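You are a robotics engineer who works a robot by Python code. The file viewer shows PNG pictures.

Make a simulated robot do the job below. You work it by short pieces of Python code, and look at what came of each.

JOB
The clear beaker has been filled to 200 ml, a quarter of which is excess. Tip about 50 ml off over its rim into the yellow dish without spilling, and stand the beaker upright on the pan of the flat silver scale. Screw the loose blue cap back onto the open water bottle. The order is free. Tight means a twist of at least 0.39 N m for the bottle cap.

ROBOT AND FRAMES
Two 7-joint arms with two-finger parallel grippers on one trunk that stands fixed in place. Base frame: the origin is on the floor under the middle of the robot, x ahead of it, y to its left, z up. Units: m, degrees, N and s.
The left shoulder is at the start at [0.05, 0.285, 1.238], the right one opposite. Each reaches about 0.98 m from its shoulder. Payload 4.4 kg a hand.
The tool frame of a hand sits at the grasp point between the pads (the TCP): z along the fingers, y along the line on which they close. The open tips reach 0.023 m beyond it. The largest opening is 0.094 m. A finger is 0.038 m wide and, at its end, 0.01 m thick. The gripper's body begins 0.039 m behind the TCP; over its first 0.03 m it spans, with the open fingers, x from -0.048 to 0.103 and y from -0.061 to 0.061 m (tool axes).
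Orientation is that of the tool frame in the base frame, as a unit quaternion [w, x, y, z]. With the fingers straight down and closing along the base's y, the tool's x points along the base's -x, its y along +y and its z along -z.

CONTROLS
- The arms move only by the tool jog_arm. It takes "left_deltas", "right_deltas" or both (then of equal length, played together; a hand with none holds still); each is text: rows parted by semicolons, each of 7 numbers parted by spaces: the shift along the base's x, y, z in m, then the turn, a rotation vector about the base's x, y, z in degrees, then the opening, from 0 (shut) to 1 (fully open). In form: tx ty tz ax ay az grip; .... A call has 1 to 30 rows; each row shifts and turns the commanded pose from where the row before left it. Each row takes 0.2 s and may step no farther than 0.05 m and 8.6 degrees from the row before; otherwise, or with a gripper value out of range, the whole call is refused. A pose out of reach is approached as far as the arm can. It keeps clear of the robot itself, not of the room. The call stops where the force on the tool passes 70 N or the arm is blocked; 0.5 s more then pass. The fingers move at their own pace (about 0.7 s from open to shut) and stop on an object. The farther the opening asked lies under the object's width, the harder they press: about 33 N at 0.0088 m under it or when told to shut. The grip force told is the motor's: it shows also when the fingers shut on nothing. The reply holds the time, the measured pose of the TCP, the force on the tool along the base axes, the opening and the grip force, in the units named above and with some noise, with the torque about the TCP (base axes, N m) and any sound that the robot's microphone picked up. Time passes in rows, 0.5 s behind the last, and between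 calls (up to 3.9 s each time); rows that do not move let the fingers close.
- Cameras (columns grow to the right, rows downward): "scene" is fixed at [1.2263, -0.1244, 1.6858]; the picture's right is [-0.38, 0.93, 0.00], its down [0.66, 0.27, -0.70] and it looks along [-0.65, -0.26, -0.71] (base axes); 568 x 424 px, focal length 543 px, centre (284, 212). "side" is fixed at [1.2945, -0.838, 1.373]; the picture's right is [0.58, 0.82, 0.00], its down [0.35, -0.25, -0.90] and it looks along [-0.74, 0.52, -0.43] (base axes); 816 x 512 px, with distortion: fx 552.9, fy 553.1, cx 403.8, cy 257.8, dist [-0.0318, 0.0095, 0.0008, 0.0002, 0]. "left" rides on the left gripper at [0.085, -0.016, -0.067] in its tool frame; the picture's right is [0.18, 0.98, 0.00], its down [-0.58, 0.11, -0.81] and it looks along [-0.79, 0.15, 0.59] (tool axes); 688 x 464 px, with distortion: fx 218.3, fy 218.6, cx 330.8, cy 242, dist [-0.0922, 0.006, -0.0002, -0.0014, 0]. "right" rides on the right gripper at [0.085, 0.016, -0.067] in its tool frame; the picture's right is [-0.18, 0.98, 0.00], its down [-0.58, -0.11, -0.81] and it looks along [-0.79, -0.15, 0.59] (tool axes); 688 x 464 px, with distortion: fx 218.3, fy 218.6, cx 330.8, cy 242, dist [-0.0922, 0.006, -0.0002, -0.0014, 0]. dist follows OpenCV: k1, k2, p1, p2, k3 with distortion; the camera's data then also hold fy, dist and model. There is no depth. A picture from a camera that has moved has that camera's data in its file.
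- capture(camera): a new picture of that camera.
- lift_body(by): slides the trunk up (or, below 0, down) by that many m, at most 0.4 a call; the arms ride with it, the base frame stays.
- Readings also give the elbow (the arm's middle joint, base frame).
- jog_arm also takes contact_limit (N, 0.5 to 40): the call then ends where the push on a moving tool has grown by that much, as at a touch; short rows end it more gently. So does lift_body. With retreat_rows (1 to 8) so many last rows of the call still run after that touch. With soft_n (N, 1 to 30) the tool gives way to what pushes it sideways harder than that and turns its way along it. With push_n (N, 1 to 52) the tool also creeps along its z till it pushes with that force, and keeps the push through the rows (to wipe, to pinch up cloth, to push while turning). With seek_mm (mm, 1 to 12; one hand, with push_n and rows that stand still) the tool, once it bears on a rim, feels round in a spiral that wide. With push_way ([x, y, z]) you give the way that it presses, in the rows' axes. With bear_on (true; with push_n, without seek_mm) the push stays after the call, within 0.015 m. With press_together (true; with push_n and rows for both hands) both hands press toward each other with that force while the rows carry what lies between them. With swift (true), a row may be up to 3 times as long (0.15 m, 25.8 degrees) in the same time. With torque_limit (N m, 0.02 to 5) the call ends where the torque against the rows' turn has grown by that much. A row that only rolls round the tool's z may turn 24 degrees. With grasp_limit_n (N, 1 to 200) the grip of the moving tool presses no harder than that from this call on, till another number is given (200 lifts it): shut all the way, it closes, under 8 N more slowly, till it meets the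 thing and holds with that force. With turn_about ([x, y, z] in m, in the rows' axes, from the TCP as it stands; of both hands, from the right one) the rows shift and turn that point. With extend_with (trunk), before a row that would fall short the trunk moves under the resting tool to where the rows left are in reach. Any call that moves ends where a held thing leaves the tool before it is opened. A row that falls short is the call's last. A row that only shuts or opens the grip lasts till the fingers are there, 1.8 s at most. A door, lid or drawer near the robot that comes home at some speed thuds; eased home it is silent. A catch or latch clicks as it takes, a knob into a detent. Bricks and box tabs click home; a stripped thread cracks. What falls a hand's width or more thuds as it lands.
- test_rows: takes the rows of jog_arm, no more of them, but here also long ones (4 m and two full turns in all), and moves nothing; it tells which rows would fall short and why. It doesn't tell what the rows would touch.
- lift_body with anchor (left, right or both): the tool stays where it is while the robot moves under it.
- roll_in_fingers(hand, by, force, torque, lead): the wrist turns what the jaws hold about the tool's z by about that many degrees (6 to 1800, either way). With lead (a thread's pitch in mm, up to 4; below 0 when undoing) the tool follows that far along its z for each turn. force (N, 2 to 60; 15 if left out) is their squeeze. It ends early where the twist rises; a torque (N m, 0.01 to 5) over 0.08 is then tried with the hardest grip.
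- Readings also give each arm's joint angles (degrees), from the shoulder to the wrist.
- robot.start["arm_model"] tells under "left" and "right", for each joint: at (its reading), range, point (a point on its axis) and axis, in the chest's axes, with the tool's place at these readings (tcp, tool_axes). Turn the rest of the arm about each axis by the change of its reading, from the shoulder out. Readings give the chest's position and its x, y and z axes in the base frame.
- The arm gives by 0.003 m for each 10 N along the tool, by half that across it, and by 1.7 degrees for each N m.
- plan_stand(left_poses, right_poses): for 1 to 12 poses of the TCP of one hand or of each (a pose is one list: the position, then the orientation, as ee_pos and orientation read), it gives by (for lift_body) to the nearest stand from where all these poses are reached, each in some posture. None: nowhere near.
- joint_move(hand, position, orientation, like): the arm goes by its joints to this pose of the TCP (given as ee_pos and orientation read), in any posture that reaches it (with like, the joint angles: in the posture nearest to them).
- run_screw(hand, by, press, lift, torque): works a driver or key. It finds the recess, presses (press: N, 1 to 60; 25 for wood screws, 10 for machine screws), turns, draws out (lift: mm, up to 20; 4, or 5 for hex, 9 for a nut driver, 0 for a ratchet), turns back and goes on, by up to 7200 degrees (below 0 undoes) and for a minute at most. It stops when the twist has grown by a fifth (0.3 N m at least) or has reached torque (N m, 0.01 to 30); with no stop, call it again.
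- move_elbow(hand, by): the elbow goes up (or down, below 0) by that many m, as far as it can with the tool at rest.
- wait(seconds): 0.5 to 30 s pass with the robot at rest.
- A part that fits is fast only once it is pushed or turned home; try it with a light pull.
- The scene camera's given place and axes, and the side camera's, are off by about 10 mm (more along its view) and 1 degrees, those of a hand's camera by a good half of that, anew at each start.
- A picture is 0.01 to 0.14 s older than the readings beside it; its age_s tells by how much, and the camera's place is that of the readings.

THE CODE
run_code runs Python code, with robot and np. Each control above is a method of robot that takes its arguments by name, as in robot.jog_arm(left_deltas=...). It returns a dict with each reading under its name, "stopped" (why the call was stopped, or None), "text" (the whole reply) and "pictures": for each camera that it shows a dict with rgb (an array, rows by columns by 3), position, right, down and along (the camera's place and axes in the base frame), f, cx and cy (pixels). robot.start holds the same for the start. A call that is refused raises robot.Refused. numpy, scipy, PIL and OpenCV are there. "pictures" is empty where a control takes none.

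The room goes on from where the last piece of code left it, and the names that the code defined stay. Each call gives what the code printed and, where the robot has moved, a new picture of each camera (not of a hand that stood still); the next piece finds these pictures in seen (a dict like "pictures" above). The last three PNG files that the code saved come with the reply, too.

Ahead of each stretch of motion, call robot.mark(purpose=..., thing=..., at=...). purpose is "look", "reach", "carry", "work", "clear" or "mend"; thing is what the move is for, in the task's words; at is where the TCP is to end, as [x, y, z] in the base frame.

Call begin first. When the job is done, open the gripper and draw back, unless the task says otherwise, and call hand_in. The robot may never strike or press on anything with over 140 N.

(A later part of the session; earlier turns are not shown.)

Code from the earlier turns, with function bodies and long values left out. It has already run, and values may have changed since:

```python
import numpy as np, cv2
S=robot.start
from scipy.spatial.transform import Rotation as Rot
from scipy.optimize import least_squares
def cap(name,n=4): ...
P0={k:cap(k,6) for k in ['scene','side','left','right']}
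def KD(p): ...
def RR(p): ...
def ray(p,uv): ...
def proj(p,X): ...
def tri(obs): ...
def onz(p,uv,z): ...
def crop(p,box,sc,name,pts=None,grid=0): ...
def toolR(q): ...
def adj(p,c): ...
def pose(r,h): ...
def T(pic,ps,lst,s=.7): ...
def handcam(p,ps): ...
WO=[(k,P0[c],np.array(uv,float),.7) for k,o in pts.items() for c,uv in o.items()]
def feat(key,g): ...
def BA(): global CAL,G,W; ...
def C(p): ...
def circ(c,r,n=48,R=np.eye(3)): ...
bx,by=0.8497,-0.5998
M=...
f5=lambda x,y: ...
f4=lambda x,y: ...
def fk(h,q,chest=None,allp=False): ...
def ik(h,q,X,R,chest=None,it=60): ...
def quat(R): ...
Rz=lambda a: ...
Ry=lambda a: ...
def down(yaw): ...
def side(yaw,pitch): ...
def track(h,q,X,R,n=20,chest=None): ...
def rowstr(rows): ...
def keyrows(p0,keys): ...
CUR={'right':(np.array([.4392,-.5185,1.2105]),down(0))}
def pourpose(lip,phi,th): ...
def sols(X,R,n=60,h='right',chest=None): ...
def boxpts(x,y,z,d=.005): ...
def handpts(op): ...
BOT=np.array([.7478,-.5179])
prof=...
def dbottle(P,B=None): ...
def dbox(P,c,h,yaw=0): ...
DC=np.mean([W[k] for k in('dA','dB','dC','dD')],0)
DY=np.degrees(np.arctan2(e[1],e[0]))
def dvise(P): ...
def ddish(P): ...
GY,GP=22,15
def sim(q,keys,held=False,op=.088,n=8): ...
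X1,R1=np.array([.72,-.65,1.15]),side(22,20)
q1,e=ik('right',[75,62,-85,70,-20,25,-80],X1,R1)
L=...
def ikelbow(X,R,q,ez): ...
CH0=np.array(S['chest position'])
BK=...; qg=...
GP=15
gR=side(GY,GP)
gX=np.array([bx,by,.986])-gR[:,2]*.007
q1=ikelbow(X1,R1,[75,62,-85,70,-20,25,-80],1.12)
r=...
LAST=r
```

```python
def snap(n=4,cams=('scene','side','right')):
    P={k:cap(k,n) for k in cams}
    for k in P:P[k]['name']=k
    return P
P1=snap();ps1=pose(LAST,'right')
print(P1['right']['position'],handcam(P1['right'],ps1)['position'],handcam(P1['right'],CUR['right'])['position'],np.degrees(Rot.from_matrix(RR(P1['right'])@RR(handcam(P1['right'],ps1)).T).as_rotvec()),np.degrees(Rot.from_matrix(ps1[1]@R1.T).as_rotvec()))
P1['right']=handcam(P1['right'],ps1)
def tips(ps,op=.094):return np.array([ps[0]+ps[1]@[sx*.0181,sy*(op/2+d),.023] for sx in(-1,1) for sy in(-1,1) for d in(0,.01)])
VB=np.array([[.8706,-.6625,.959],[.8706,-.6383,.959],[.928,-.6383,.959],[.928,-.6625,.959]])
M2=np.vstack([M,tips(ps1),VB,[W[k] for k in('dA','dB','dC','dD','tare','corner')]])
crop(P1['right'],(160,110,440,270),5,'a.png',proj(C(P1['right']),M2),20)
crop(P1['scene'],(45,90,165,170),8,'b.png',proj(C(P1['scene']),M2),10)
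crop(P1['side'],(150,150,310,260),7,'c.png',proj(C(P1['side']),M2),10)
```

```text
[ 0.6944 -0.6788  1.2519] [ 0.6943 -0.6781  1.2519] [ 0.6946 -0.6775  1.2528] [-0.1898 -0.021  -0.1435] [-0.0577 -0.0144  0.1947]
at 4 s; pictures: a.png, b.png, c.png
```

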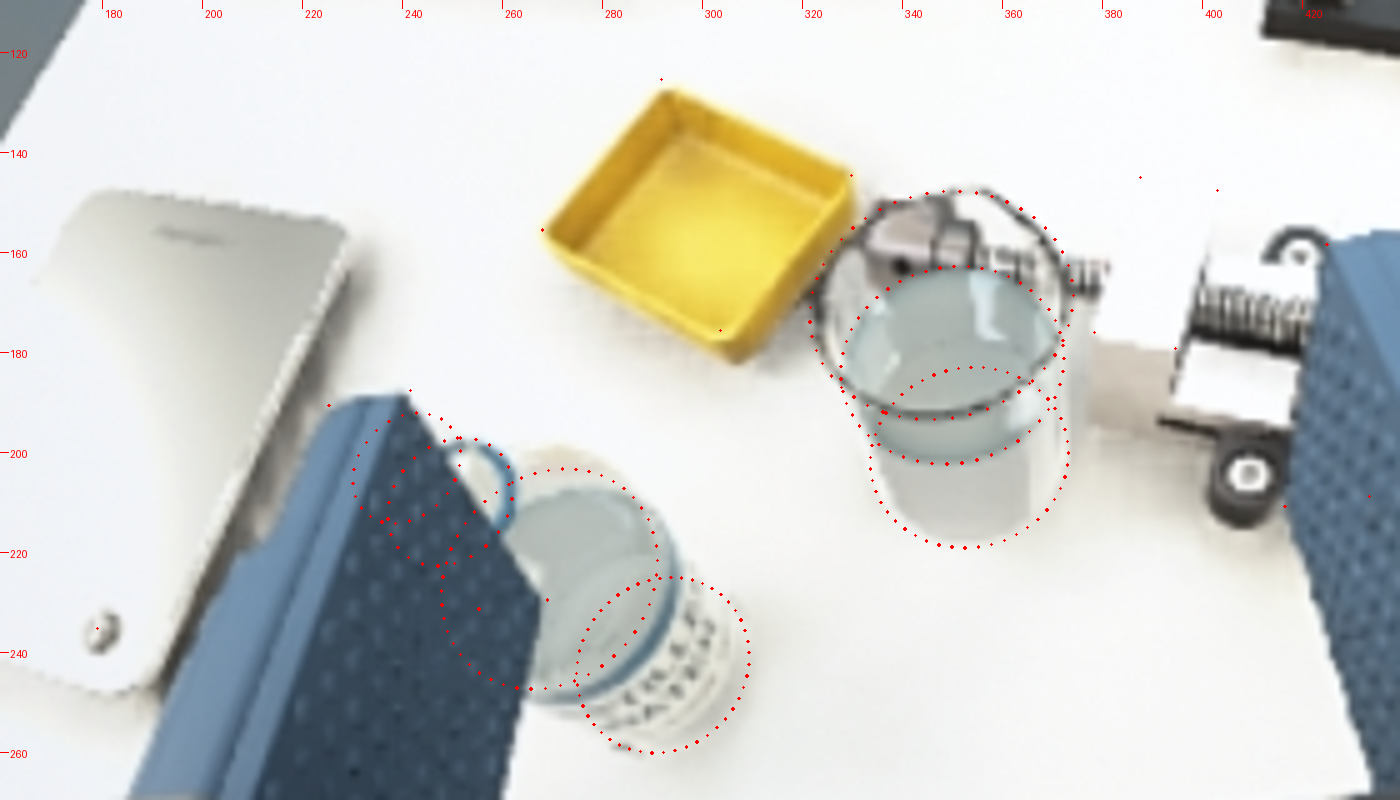

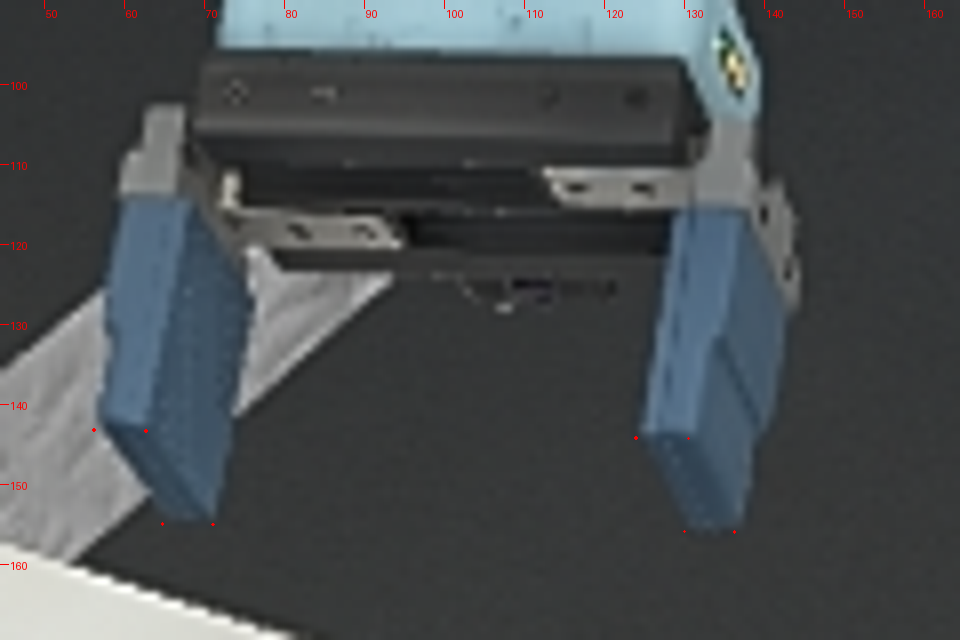

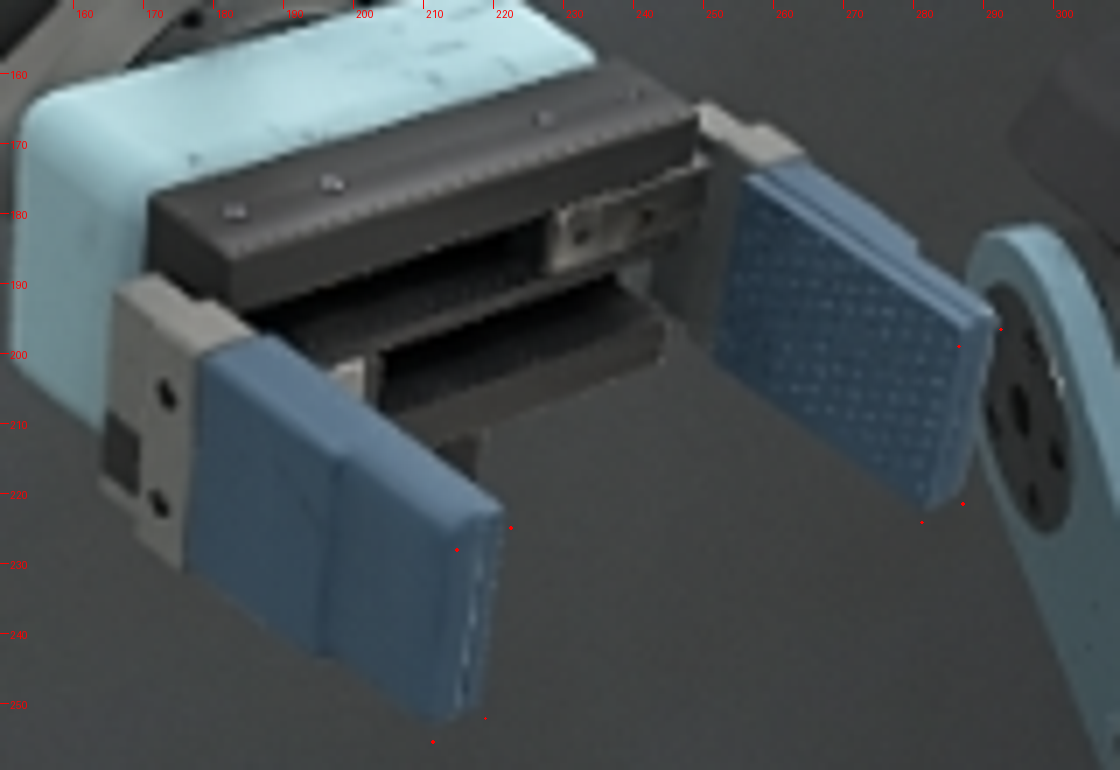

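```python
T(P1['side'],ps1,[(('i',1,1),(221.4,222.4)),(('o',1,1),(213.8,225.6)),(('o',-1,1),(210.9,253.1)),(('i',-1,1),(218.1,249.9)),(('i',1,-1),(286.8,196.4)),(('o',1,-1),(291.6,194.4)),(('i',-1,-1),(281.6,222.4)),(('o',-1,-1),(286.6,219.5)),(('s2',1,1),(183.1,179.8)),(('s1',1,1),(196.9,175.6)),(('s1',1,-1),(227.1,166.4))])
T(P1['scene'],ps1,[(('i',1,1),(63,142.5)),(('o',1,1),(57,142)),(('i',-1,1),(71.3,154.6)),(('o',-1,1),(64.9,154.5)),(('i',1,-1),(124.6,143.6)),(('o',1,-1),(131.1,143.5)),(('i',-1,-1),(130.8,155.8)),(('o',-1,-1),(136.8,155.8)),(('s2',1,1),(73.9,100.9)),(('s1',1,1),(85,101.1)),(('s1',1,-1),(113,101.5)),(('s2',1,-1),(124.1,101.5))])
for n,uv in[('tare',(179.9,235.9)),('dD',(268.7,156.3)),('dC',(292.9,127.5)),('dB',(329.7,144.5)),('dA',(304.5,176.5))]:WO.append((n,P1['right'],np.array(uv),.8))
for n,a,b in[('blk2',f5(390,516),f4(370,715)),('blk3',f5(277,651),f4(480,843)),('blk4',f5(214,626),f4(392,886))]:
    WO.append((n,P0['scene'],np.array(a),.7));WO.append((n,P0['side'],np.array(b),.7))
BA()
phi=-20
path=[(gX-gR[:,2]*.06+[0,0,.025],gR),(gX,gR),(gX+[-.003,0,.12],gR),pourpose([*L,1.10],phi,15),pourpose([*L,1.02],phi,32),pourpose([*L,.982],phi,42),pourpose([*L,.962],phi,61),pourpose([*L,1.0],phi,38),pourpose([.89,-.43,1.09],-5,12),pourpose([.83,-.23,1.07],10,0),pourpose([.83,-.23,1.015],10,0)]
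print(robot.test_rows(right_deltas=rowstr(keyrows(CUR['right'],path)))['text'])
```

```text
right ('i', 1, -1) [ 0.1207 -1.3407]
left ('i', -1, -1) [1.0608 1.5861]
cost 28.523203573089955 238 [ 0.0182  0.0232  0.0476  0.057   0.0267 -0.0478  0.0214  0.0389]
scene [-0.0029  0.0031 -0.0102] [-0.764   0.0121 -0.8817]
side [0.0055 0.0057 0.0006] [ 0.3236  0.1677 -0.1561]
left [-0.0061  0.0053 -0.0015] [0.4594 0.1964 0.3619]
right [-0.0012  0.002   0.0005] [-0.2843 -0.1582  0.2096]
blk2 [ 0.8712 -0.6387  0.9568] [0.0013 0.0008 0.0013]
blk3 [ 0.9287 -0.6381  0.9572] [0.0012 0.0008 0.0013]
blk4 [ 0.9288 -0.6629  0.9571] [0.0012 0.0007 0.0013]
cap [ 0.68   -0.6185  0.9143] [0.001  0.0008 0.0011]
corner [ 0.5923 -0.0434  0.898 ] [0.001  0.0009 0.0013]
dA [ 0.8635 -0.5072  0.9253] [0.001  0.0008 0.0011]
dB [ 0.9382 -0.5314  0.9227] [0.0009 0.0008 0.0011]
dC [ 0.9668 -0.4415  0.924 ] [0.0009 0.0009 0.0011]
dD [ 0.8922 -0.419   0.9236] [0.0009 0.0009 0.0012]
knob [ 0.8989 -0.5575  0.9414] [0.0013 0.0016 0.0022]
neck [ 0.749  -0.5181  1.0577] [0.0013 0.0008 0.0011]
rim [ 0.8501 -0.6001  0.9919] [0.0012 0.0008 0.0012]
ring [ 0.7483 -0.5182  1.04  ] [0.0009 0.0007 0.0008]
tare [ 0.6938 -0.2949  0.9185] [0.001  0.0008 0.0011]
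water [ 0.8504 -0.5999  0.96  ] [0.0013 0.0008 0.0013]
every row is in reach
at 4 s; pictures: scene, side
```

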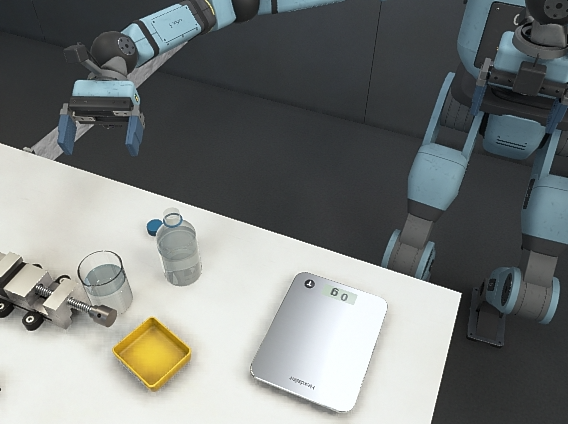

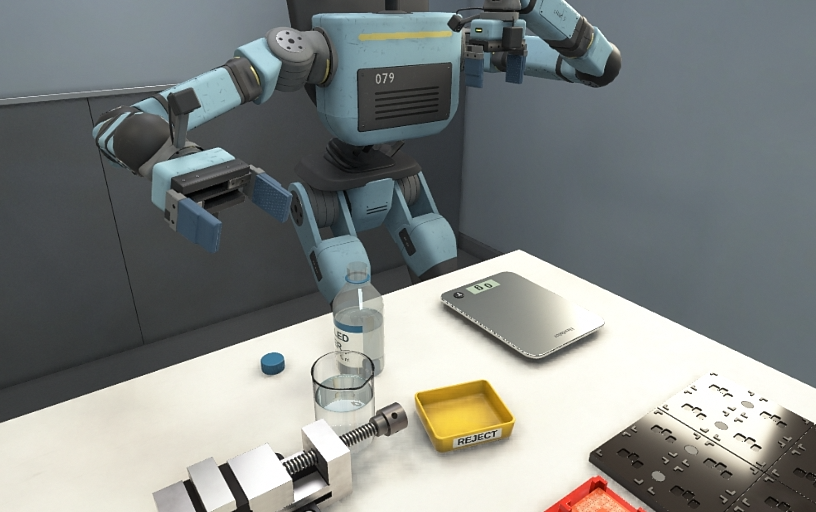

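```python
from scipy.interpolate import CubicSpline,PchipInterpolator
def smooth(p0,keys,n,ease=True):
    K=[p0]+list(keys);X=np.array([k[0] for k in K],float);R0=p0[1]
    V=np.array([Rot.from_matrix(k[1]@R0.T).as_rotvec() for k in K])
    d=np.r_[0,np.cumsum(np.sqrt((np.diff(X,axis=0)**2).sum(1)+.04*(np.diff(V,axis=0)**2).sum(1))+1e-6)];d/=d[-1]
    f=PchipInterpolator(d,np.c_[X,V]);t=np.linspace(0,1,n+1)[1:];s=t*t*(3-2*t) if ease else t
    return [(v[:3],Rot.from_rotvec(v[3:]).as_matrix()@R0) for v in f(s)]
def show(r,h='right'):
    print('t',r.get('t'),'stopped',r['stopped'])
    for l in r['text'].split('\n'):
        if not l.startswith(('left_' if h=='right' else 'right_','t:','trunk','chest axes')):print(l)
def play(h,poses,grip,**kw):
    global LAST
    g=np.broadcast_to(grip,len(poses))
    rows=keyrows(CUR[h],[(p[0],p[1],gi) for p,gi in zip(poses,g)])
    r=robot.jog_arm(**{h+'_deltas':rowstr(rows)},**kw);LAST=r
    m=pose(r,h)
    CUR[h]=(np.array(poses[-1][0]),poses[-1][1]) if r['stopped'] is None else m
    show(r,h);print('err mm',(m[0]-poses[-1][0])*1000,'deg',np.degrees(Rot.from_matrix(m[1]@poses[-1][1].T).as_rotvec()))
    return r
bx,by=.8502,-.6000;BOT=np.array([.7484,-.5182])
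gX=np.array([bx,by,.984])-gR[:,2]*.007
pre=gX-gR[:,2]*.05+[0,0,.012]
ps=smooth(CUR['right'],[(gX-gR[:,2]*.09+[0,0,.05],gR),(pre,gR)],9)
H=handpts(.094);print([round(dbottle(H@R.T+x),3) for x,R in ps])
robot.mark(purpose='reach',thing='clear beaker',at=list(map(float,gX)))
r=play('right',ps,np.linspace(1,.94,9))
```

```text
[np.float64(0.086), np.float64(0.074), np.float64(0.059), np.float64(0.047), np.float64(0.038), np.float64(0.026), np.float64(0.022), np.float64(0.022), np.float64(0.022)]
t 6.7 stopped None
right_ee_pos: [0.7995, -0.6212, 1.0096]
right_orientation: [-0.118, 0.777, 0.152, 0.6]
right_contact_force: [0.5, 0.1, 0.3]
right_wrist_torque: [0.01, 0.04, 0.01]
right_opening: 0.088
right_finger_force: 0.0
right_joint angles: [45.5, 49.6, -30.5, 55.2, -63.0, 35.1, -65.5]
right_elbow: [0.2626, -0.5975, 1.0554]
right joints allow a turn about the tool's z of: [300.0, -110.0]
chest position: [-0.0006, 0.0009, 1.2378]
err mm [ 0.3487 -0.575  -1.1527] deg [ 0.1876 -0.3141  0.1801]
at 7 s; pictures: scene, right, side
```

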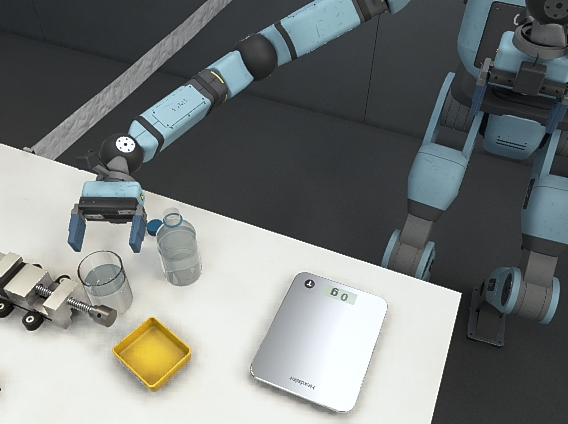

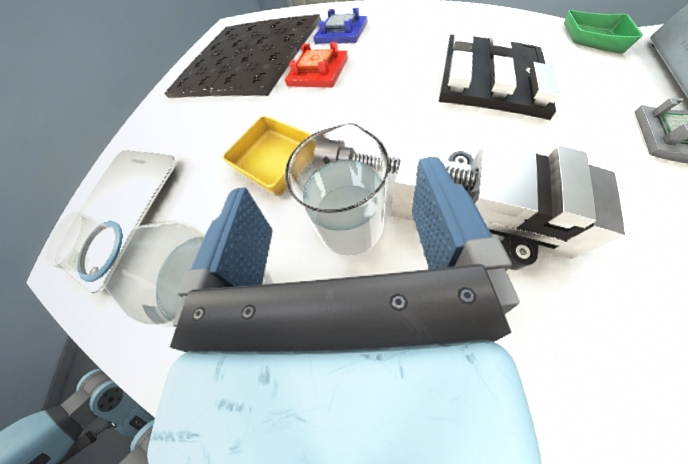

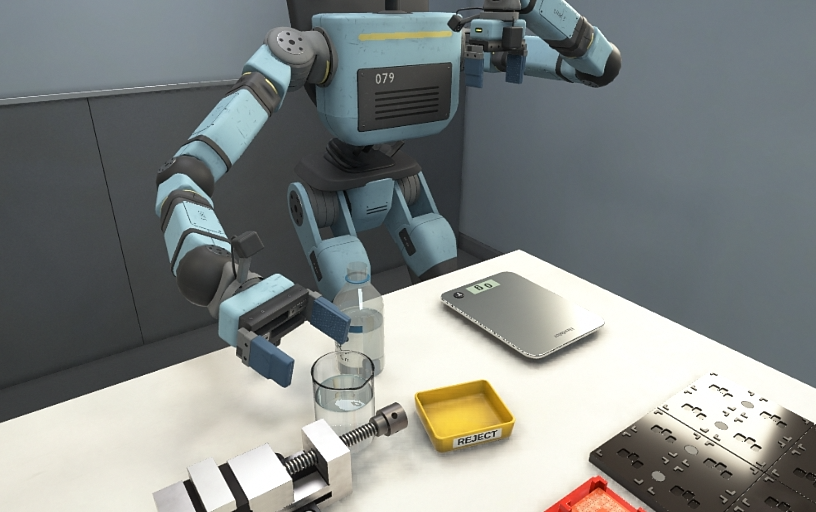

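```python
P2=snap();ps2=pose(LAST,'right');P2['right']=handcam(P2['right'],ps2)
VB[:,2]=.957
M=np.vstack([circ([bx,by,.992],.035),circ([bx,by,.960],.033),circ([bx,by,.898],.035),
 circ([*BOT,1.0577],.0125,24),circ([*BOT,1.04],.016,24),VB,[W[k] for k in('dA','dB','dC','dD')]])
crop(P2['right'],(260,105,440,265),7,'a.png',proj(C(P2['right']),M),10)
crop(P2['right'],(30,195,210,335),7,'b.png',proj(C(P2['right']),M),10)
crop(P2['side'],(210,270,410,460),6,'c.png',proj(C(P2['side']),tips(ps2,.088)),10)
```

```text
at 7 s; pictures: a.png, b.png, c.png
```

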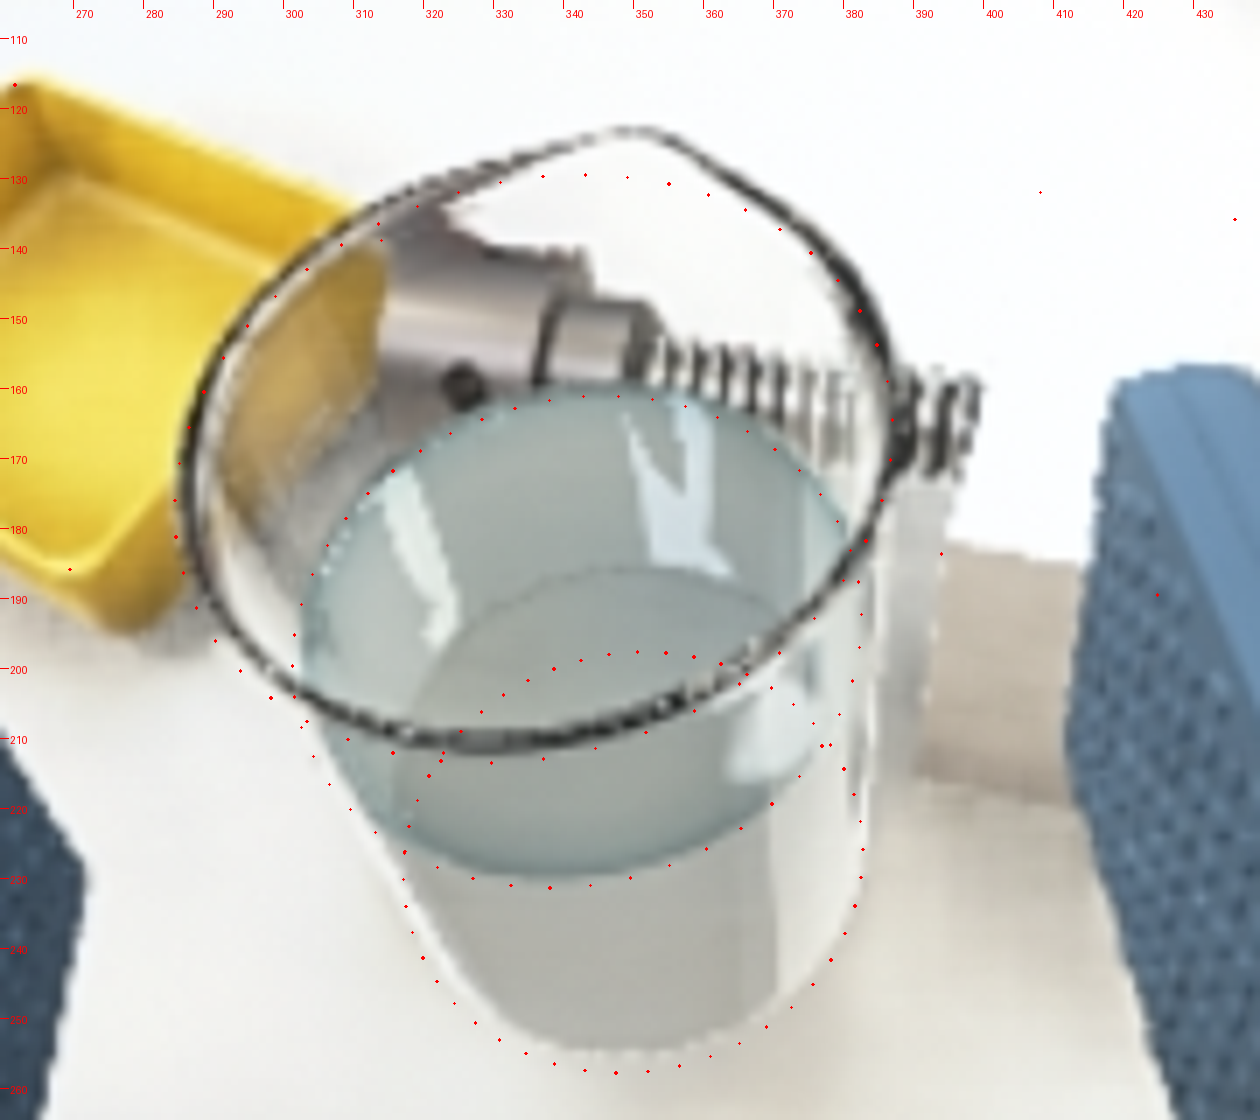

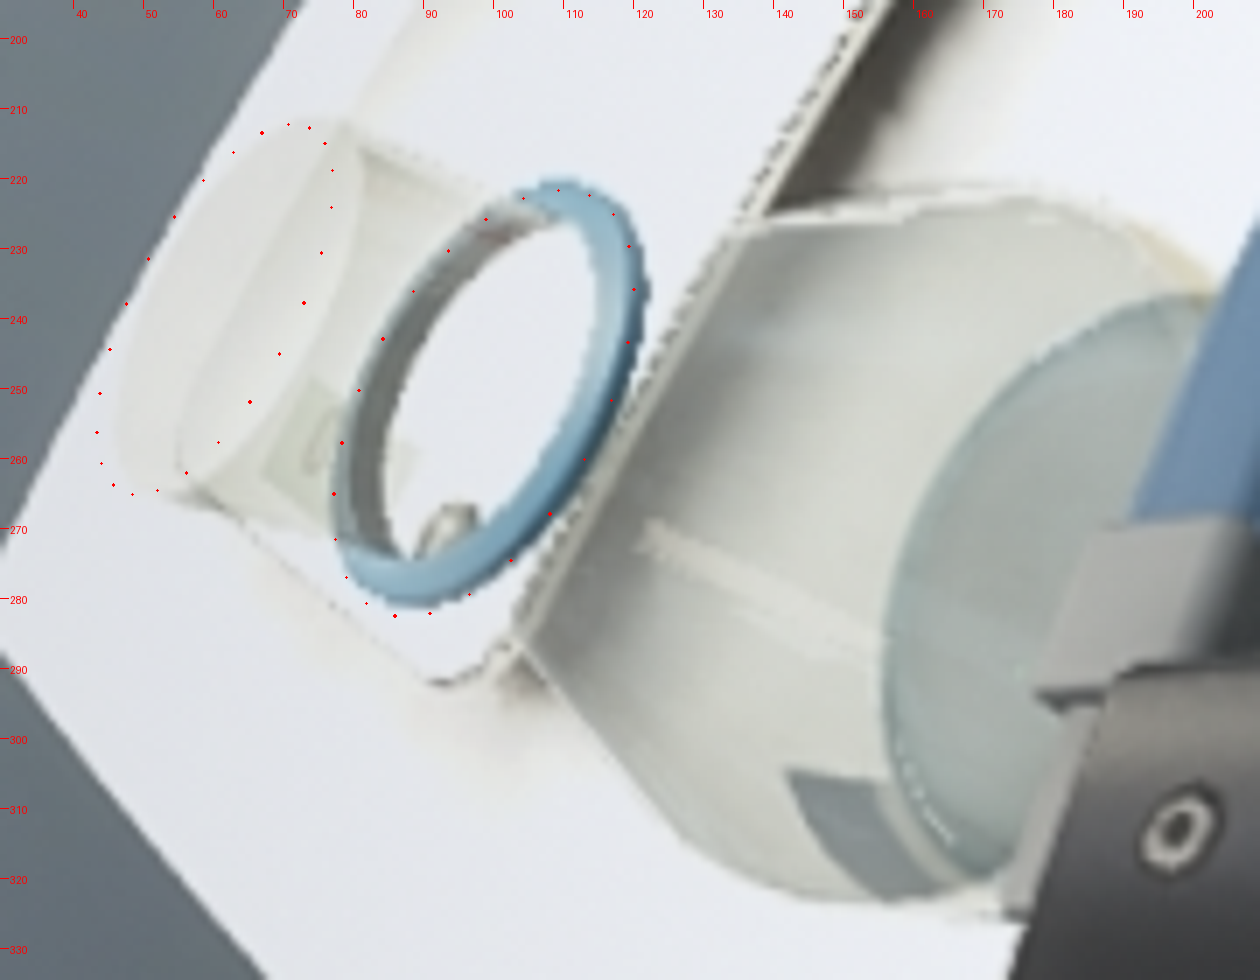

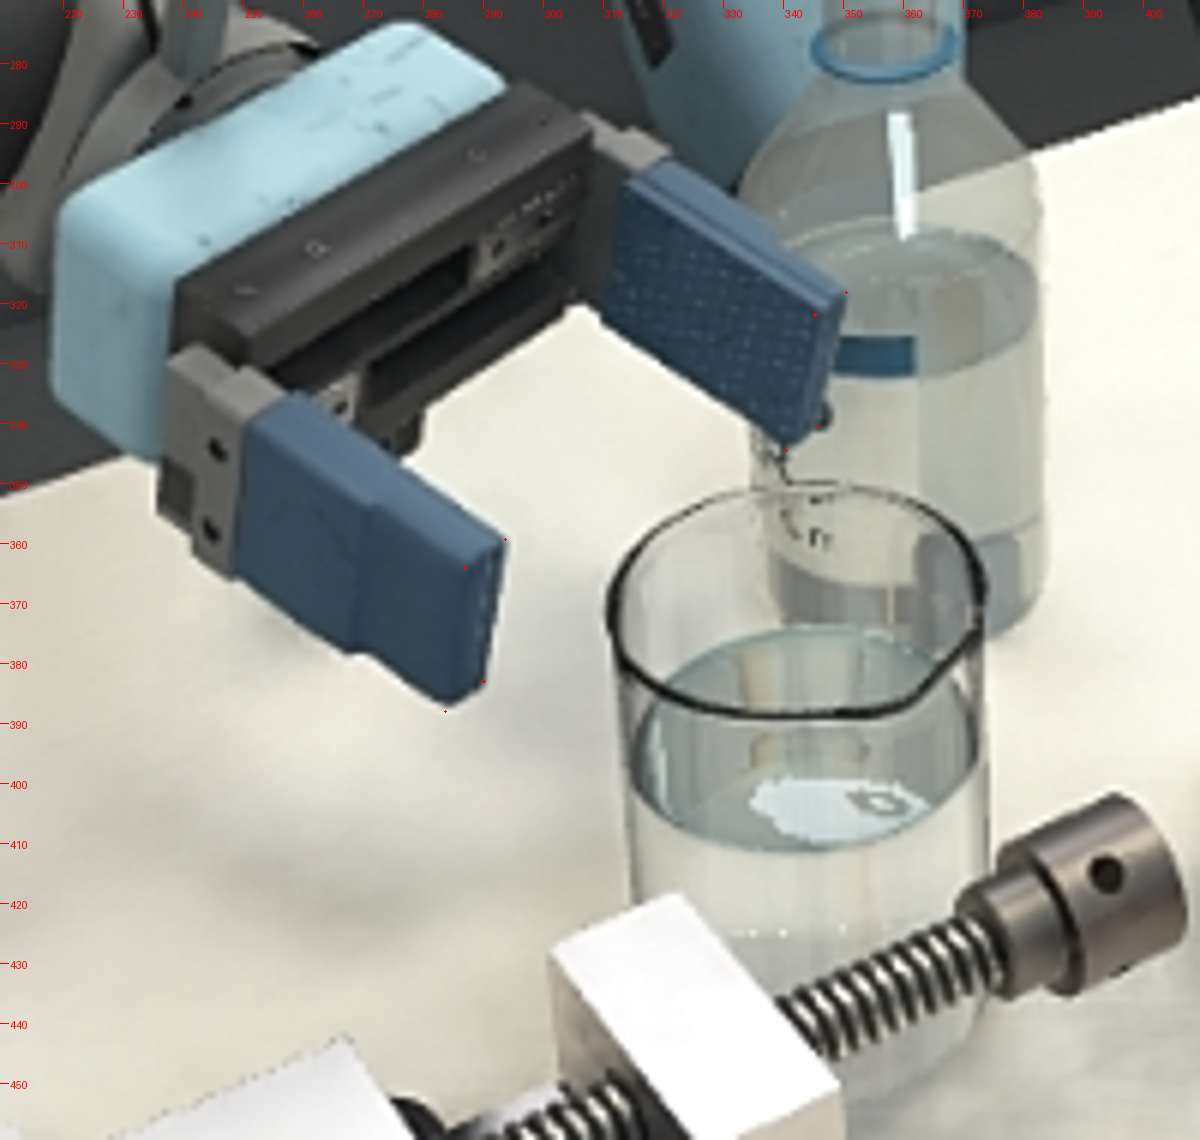

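```python
CUR['right']=(CUR['right'][0]+[0,-.0006,-.001],CUR['right'][1])
bx,by=.8508,-.5998
gX=np.array([bx,by,.9838])-gR[:,2]*.006
robot.mark(purpose='reach',thing='clear beaker',at=list(map(float,gX)))
ps=smooth(CUR['right'],[(gX,gR)],6)
r=play('right',ps+[ps[-1]]*3,[.94]*7+[0,0],grasp_limit_n=25)
P3=snap();ps3=pose(LAST,'right');P3['right']=handcam(P3['right'],ps3)
M=np.vstack([circ([bx,by,.992],.035),circ([bx,by,.960],.033),circ([bx,by,.898],.035)])
crop(P3['right'],(230,130,450,310),5,'a.png',proj(C(P3['right']),M),10)
crop(P3['side'],(250,310,410,460),6,'c.png',None,10)
```

```text
t 9.4 stopped None
right_ee_pos: [0.8446, -0.602, 0.9867]
right_orientation: [-0.119, 0.78, 0.152, 0.596]
right_contact_force: [-0.9, 0.0, 1.2]
right_mean force: [-0.42, -0.02, 0.54]
right_wrist_torque: [0.05, 0.08, 0.02]
right_opening: 0.0701
right_finger_force: 24.1
right_joint angles: [52.2, 41.4, -31.3, 42.1, -64.0, 37.5, -72.0]
right_elbow: [0.3121, -0.5583, 1.0565]
right joints allow a turn about the tool's z of: [280.0, -100.0]
chest position: [-0.001, 0.001, 1.2378]
err mm [-0.8265 -0.0289  1.3471] deg [0.1675 0.2654 0.2498]
at 9 s; pictures: scene, right, side, a.png, c.png
```

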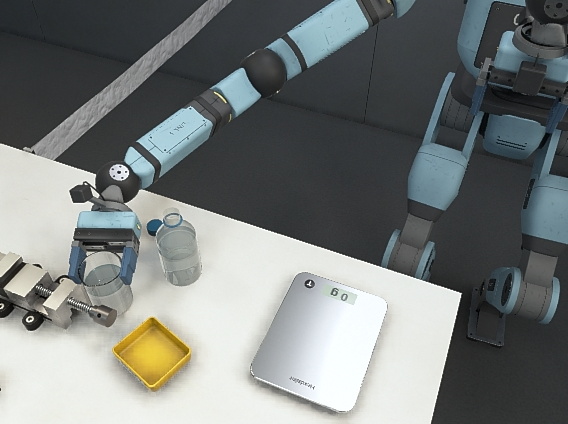

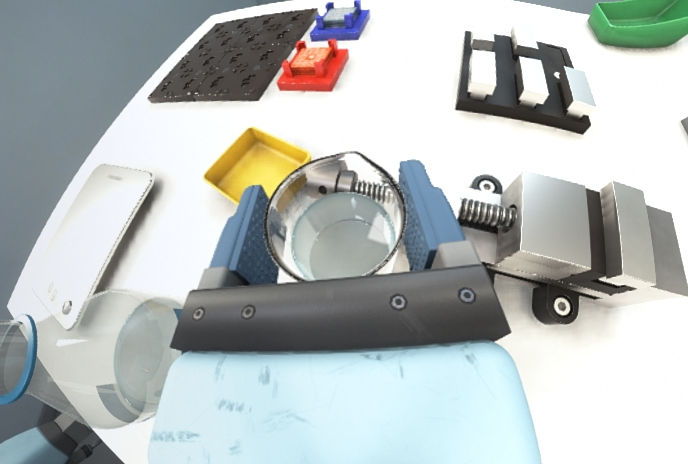

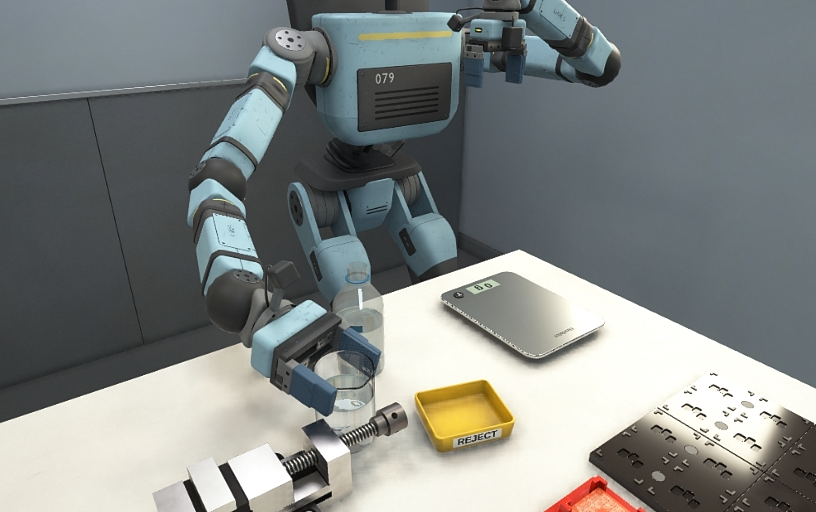

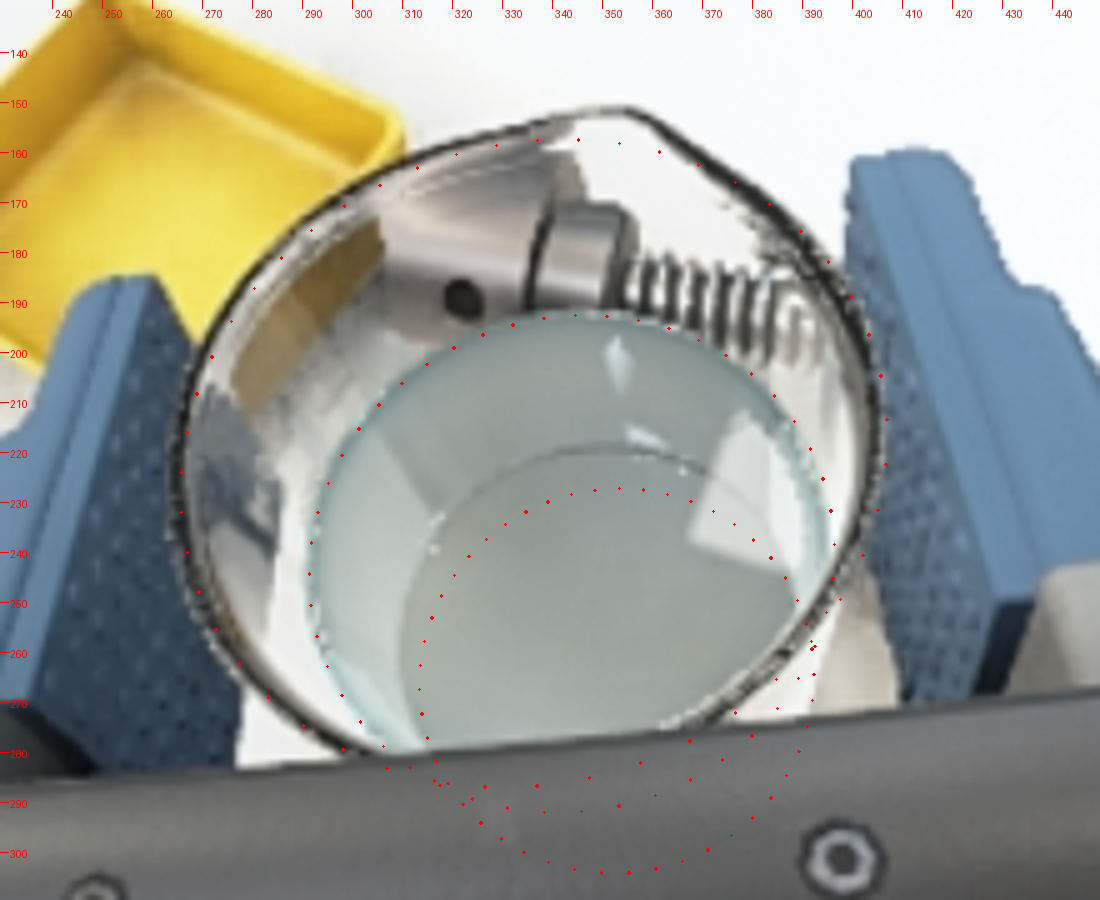

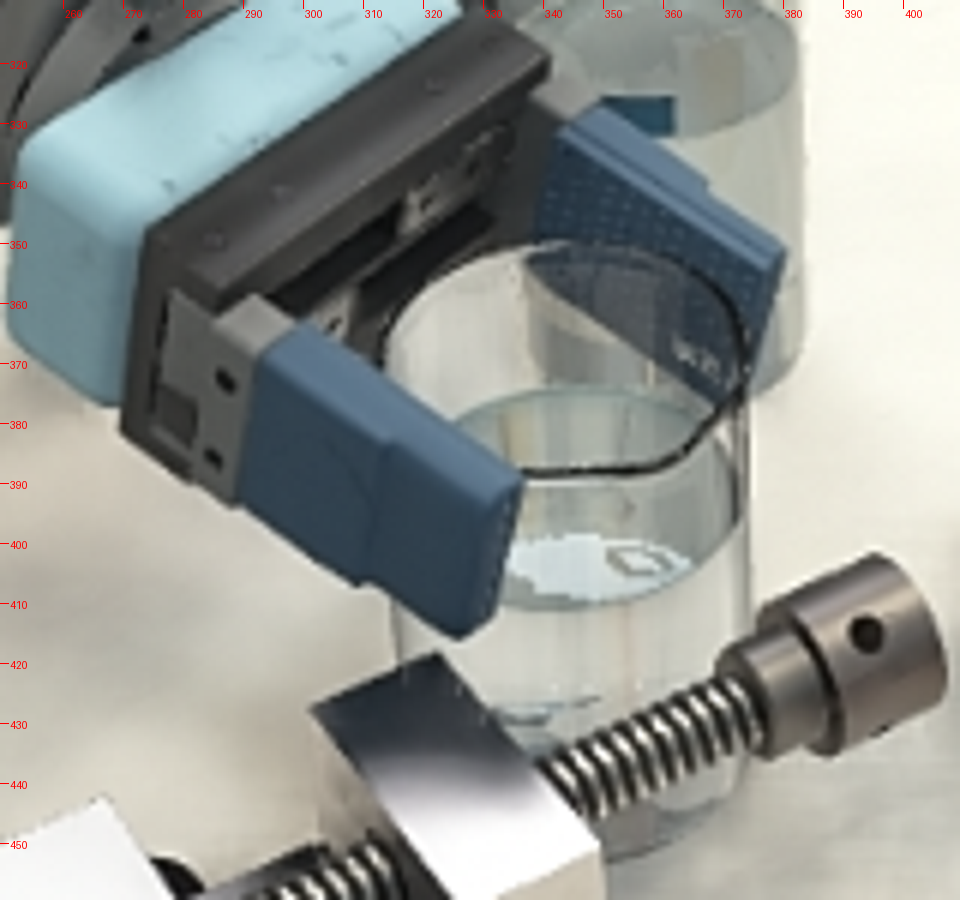

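```python
from scipy.ndimage import map_coordinates,gaussian_filter1d
def edges(p,c,r,mode,w=3,n=90,skip=None):
    q=C(p);im=p['rgb'].astype(float);g=im[...,0]
    U=proj(q,circ(c,r,n));Tn=np.roll(U,-1,0)-np.roll(U,1,0);N=np.c_[Tn[:,1],-Tn[:,0]];N/=np.linalg.norm(N,axis=1)[:,None]
    N*=np.sign(((U-U.mean(0))*N).sum(1))[:,None];s=np.arange(-w,w+.01,.1);out=[]
    for i,(u,nn) in enumerate(zip(U,N)):
        a=(i*360/n+180)%360-180
        if skip and abs(a)<skip:continue
        Q=u+s[:,None]*nn;v=map_coordinates(g,[Q[:,1],Q[:,0]],order=3)
        d=-gaussian_filter1d(v,4) if mode=='dark' else np.gradient(gaussian_filter1d(v,3))
        k=d.argmax()
        if 3<k<len(s)-4:out.append(Q[k])
    return q,np.array(out)
def fitc(E,x0):
    def res(x):
        o=[]
        for q,U in E:
            Q=proj(q,circ(x[:3],x[3],360))
            for u in U:
                k=np.argmin(((Q-u)**2).sum(1));t=Q[(k+1)%360]-Q[k-1];t/=np.linalg.norm(t);d=u-Q[k];o.append(d[0]*t[1]-d[1]*t[0])
        return np.array(o)
    o=least_squares(res,x0,loss='cauchy',f_scale=.4,x_scale=.001);return o.x,np.median(np.abs(o.fun))
for views in([P0['side'],P0['scene']],[P0['side'],P0['scene'],P2['right']],[P3['side'],P3['right']]):
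    w=fitc([edges(p,[bx,by,.96],.033,'edge') for p in views],[bx,by,.96,.033])
    m=fitc([edges(p,[bx,by,.992],.035,'dark',skip=35) for p in views],[bx,by,.992,.035])
    print(w,m,m[0][2]-w[0][2])
print('spout',tri([(C(P3['right']),(353.5,151.5)),(C(P2['right']),(349.8,123.3)),(C(P0['side']),(359,387)),(C(P0['scene']),(86.5,284.5))]))
def vol(th,r,Hh,dl=0,dh=0):
    x=np.linspace(-r,r,2001);h=np.clip(Hh+dh-(r+dl-x)*np.tan(np.radians(th)),0,None);return np.trapezoid(2*np.sqrt(np.maximum(r*r-x*x,0))*h,x)*1e6
```

```text
(array([ 0.8502, -0.6001,  0.96  ,  0.0335]), np.float64(0.28314813077677736)) (array([ 0.85  , -0.6002,  0.9927,  0.0346]), np.float64(0.3134534171809371)) 0.03263414575361012
(array([ 0.8513, -0.6005,  0.9609,  0.0334]), np.float64(0.3635717756487337)) (array([ 0.851 , -0.6003,  0.9932,  0.0346]), np.float64(0.3506235452892283)) 0.032291112481361406
(array([ 0.851 , -0.5992,  0.9604,  0.0329]), np.float64(0.601748263876389)) (array([ 0.8505, -0.5993,  0.9941,  0.034 ]), np.float64(0.4621139779831694)) 0.03371252581433348
spout (array([ 0.8879, -0.5995,  0.9938]), [array([0.3, 1.3]), array([-0.4,  1.8]), array([ 1.2, -1.4]), array([-1.4,  0.3])])
at 9 s; pictures: none, as the robot has not moved
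```

```python
lip0=np.array([bx+.036,by,.993]);L=np.array([.905,-.471]);phi=-20
BK=(np.vstack([circ([bx,by,z],.0355,36) for z in np.linspace(.898,.993,12)])-gX)@gR
def check(ps,q,op=.07,held=True):
    H=handpts(op);prev=CUR['right']
    for x,r in ps:
        q,e=track('right',q,x,r,3);_,_,P,A=fk('right',q,None,True);Hp=H@r.T+x;B=BK@r.T+x
        fa=P[3]+np.linspace(0,1,20)[:,None]*(P[5]-P[3])
        m=[dbottle(Hp),dbottle(fa)-.05,dvise(Hp)]+([dbottle(B),dvise(B),ddish(B),B[:,2].min()-.898] if held else [])
        print(x.round(3),'step %.0f %.1f tilt %.0f'%(1e3*np.linalg.norm(x-prev[0]),np.degrees(Rot.from_matrix(r@prev[1].T).magnitude()),np.degrees(np.arccos(min(1,(r@gR.T)[2,2])))),q.round(0),(np.array(m)*1e3).round(0));prev=(x,r)
keys=[(gX+[-.002,0,.065],gR),(gX+[0,.03,.112],Rz(-2)@gR),pourpose([.902,-.50,1.105],-15,9),pourpose([*L,1.06],phi,22),pourpose([*L,.99],phi,38)]
ps=smooth(CUR['right'],keys,27)
check(ps,LAST['right_joint angles'])
print(robot.test_rows(right_deltas=rowstr(keyrows(CUR['right'],[(x,R,0) for x,R in ps])))['text'])
```

```text
[ 0.845 -0.602  0.987] step 2 0.0 tilt 0 [ 52.  41. -31.  42. -64.  37. -73.] [28. 69.  3. 61.  6. 52.  2.]
[ 0.845 -0.602  0.992] step 5 0.0 tilt 0 [ 52.  42. -31.  42. -64.  37. -72.] [28. 70.  8. 61.  6. 53.  6.]
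[ 0.845 -0.602  0.999] step 7 0.0 tilt 0 [ 53.  42. -32.  43. -65.  37. -70.] [28. 72. 15. 61.  7. 53. 14.]
[ 0.844 -0.602  1.009] step 10 0.0 tilt 0 [ 53.  43. -32.  45. -65.  37. -69.] [28. 75. 25. 61.  7. 53. 23.]
[ 0.844 -0.602  1.02 ] step 12 0.0 tilt 0 [ 53.  44. -33.  46. -66.  37. -67.] [27. 80. 36. 60.  7. 53. 35.]
[ 0.844 -0.602  1.033] step 13 0.0 tilt 0 [ 54.  45. -34.  47. -67.  37. -65.] [30. 86. 49. 60.  8. 56. 48.]
[ 0.843 -0.602  1.047] step 14 0.0 tilt 0 [ 55.  45. -35.  48. -67.  37. -62.] [36. 88. 64. 60.  8. 62. 62.]
[ 0.844 -0.599  1.064] step 17 0.2 tilt 0 [ 56.  46. -36.  50. -69.  36. -59.] [41. 89. 80. 58. 17. 71. 78.]
[ 0.844 -0.59   1.082] step 21 0.6 tilt 0 [ 57.  48. -38.  53. -71.  35. -54.] [34. 87. 99. 53. 34. 79. 97.]
[ 0.845 -0.576  1.096] step 19 0.9 tilt 0 [ 58.  49. -41.  56. -74.  32. -48.] [ 29.  82. 114.  47.  47.  86. 110.]
[ 0.847 -0.563  1.099] step 14 1.4 tilt 0 [ 59.  49. -44.  59. -77.  29. -42.] [ 27.  72. 115.  43.  50.  86. 113.]
[ 0.85  -0.546  1.101] step 17 2.8 tilt 1 [ 61.  50. -49.  61. -85.  26. -31.] [ 26.  61. 115.  39.  52.  86. 115.]
[ 0.853 -0.527  1.103] step 19 3.7 tilt 3 [ 64.  50. -55.  64. -97.  24. -14.] [ 19.  53. 115.  39.  53.  86. 115.]
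[ 0.857 -0.509  1.104] step 19 4.1 tilt 6 [  65.   50.  -57.   66. -110.   26.    2.] [ 24.  53. 115.  40.  57.  85. 114.]
[ 0.86  -0.494  1.104] step 16 3.7 tilt 8 [  66.   48.  -58.   67. -118.   29.   12.] [ 28.  57. 116.  43.  64.  85. 114.]
[ 0.862 -0.481  1.101] step 13 3.5 tilt 11 [  67.   47.  -58.   67. -122.   33.   18.] [ 30.  61. 114.  45.  70.  80. 109.]
[ 0.864 -0.47   1.091] step 16 4.2 tilt 15 [  67.   46.  -58.   67. -124.   37.   22.] [ 31.  61. 107.  45.  75.  69.  98.]
[ 0.865 -0.461  1.078] step 15 4.1 tilt 19 [  67.   45.  -59.   66. -124.   40.   24.] [33. 59. 98. 47. 81. 55. 84.]
[ 0.866 -0.459  1.066] step 12 3.6 tilt 23 [  67.   44.  -59.   64. -122.   43.   23.] [28. 54. 89. 47. 83. 43. 72.]
[ 0.867 -0.459  1.056] step 11 3.2 tilt 26 [  68.   43.  -59.   62. -119.   44.   22.] [24. 49. 81. 45. 82. 34. 62.]
[ 0.867 -0.459  1.046] step 10 2.9 tilt 29 [  68.   42.  -59.   61. -117.   46.   20.] [20. 44. 74. 44. 81. 26. 51.]
[ 0.868 -0.459  1.036] step 10 2.6 tilt 31 [  68.   41.  -59.   59. -115.   48.   19.] [18. 38. 68. 43. 79. 21. 42.]
[ 0.868 -0.459  1.027] step 9 2.3 tilt 34 [  68.   40.  -59.   57. -113.   49.   18.] [19. 33. 64. 42. 76. 19. 34.]
[ 0.869 -0.46   1.02 ] step 7 1.8 tilt 35 [  68.   39.  -59.   55. -112.   50.   17.] [17. 28. 61. 41. 73. 17. 27.]
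[ 0.869 -0.46   1.014] step 6 1.4 tilt 37 [  68.   39.  -59.   54. -111.   51.   16.] [15. 25. 59. 40. 71. 15. 22.]
[ 0.869 -0.46   1.011] step 4 0.9 tilt 38 [  68.   39.  -59.   53. -110.   52.   16.] [14. 23. 57. 39. 70. 14. 19.]
[ 0.869 -0.46   1.009] step 1 0.3 tilt 38 [  68.   38.  -59.   53. -110.   52.   15.] [14. 22. 57. 39. 70. 13. 17.]
every row is in reach
at 9 s; pictures: scene, side
```

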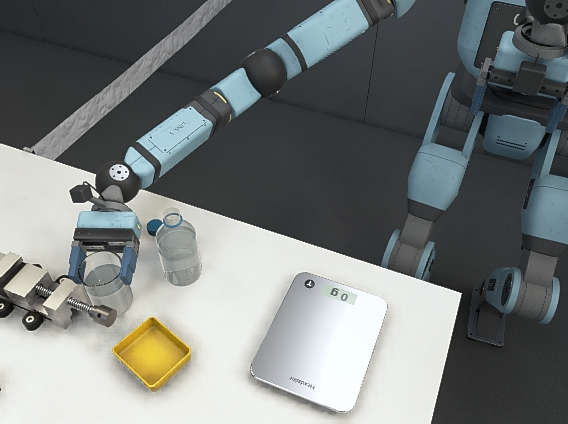

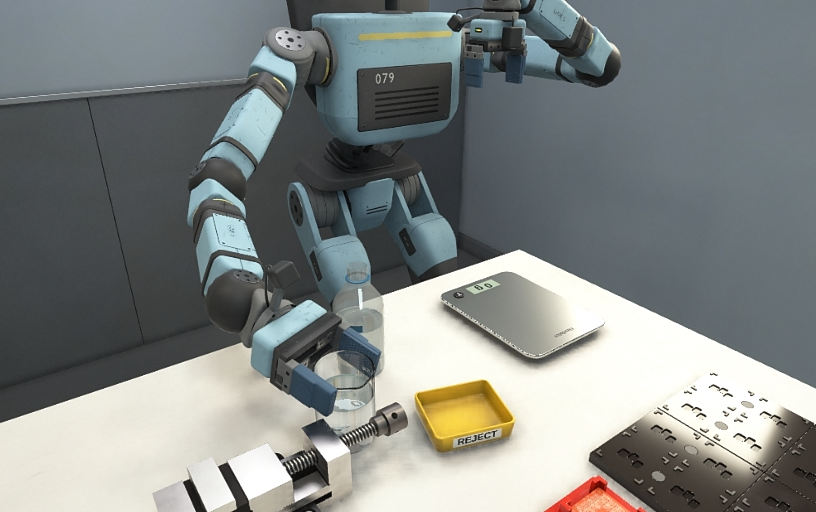

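```python
phi=-25;L=np.array([.9055,-.470])
keys=[(gX+[-.002,0,.065],gR),(gX+[0,.03,.116],Rz(-2)@gR),pourpose([.902,-.50,1.11],-16,10),pourpose([*L,1.065],phi,22),pourpose([*L,1.02],phi,31)]
ps=smooth(CUR['right'],keys,24)
robot.mark(purpose='carry',thing='clear beaker',at=list(map(float,ps[-1][0])))
r=play('right',ps+[ps[-1]]*4,0)
P4=snap();ps4=pose(LAST,'right');P4['right']=handcam(P4['right'],ps4)
def inhand(X,ps):return (np.atleast_2d(X)-ps3[0])@ps3[1]@ps[1].T+ps[0]
MB=np.vstack([circ([.8505,-.5994,.9935],.0345),circ([.8505,-.5994,.8985],.035)])
crop(P4['right'],(200,110,480,310),4,'a.png',proj(C(P4['right']),inhand(MB,ps4)),10)
crop(P4['side'],(280,190,530,460),4,'c.png',proj(C(P4['side']),inhand(MB,ps4)),10)
```

```text
t 15.1 stopped None
right_ee_pos: [0.8698, -0.4556, 1.0353]
right_orientation: [-0.068, 0.913, -0.085, 0.393]
right_contact_force: [-0.1, 0.1, -1.9]
right_mean force: [0.24, -0.12, -3.18]
right_wrist_torque: [-0.04, -0.02, -0.01]
right_opening: 0.0701
right_finger_force: 24.2
right_joint angles: [67.4, 40.5, -59.0, 60.4, -122.1, 48.4, 28.1]
right_elbow: [0.3582, -0.5446, 1.121]
right joints allow a turn about the tool's z of: [170.0, -210.0]
chest position: [-0.0002, 0.0007, 1.2378]
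err mm [ 0.9284 -0.2846  0.5459] deg [-0.1252 -0.1125 -0.0777]
at 15 s; pictures: scene, right, side, a.png, c.png
```

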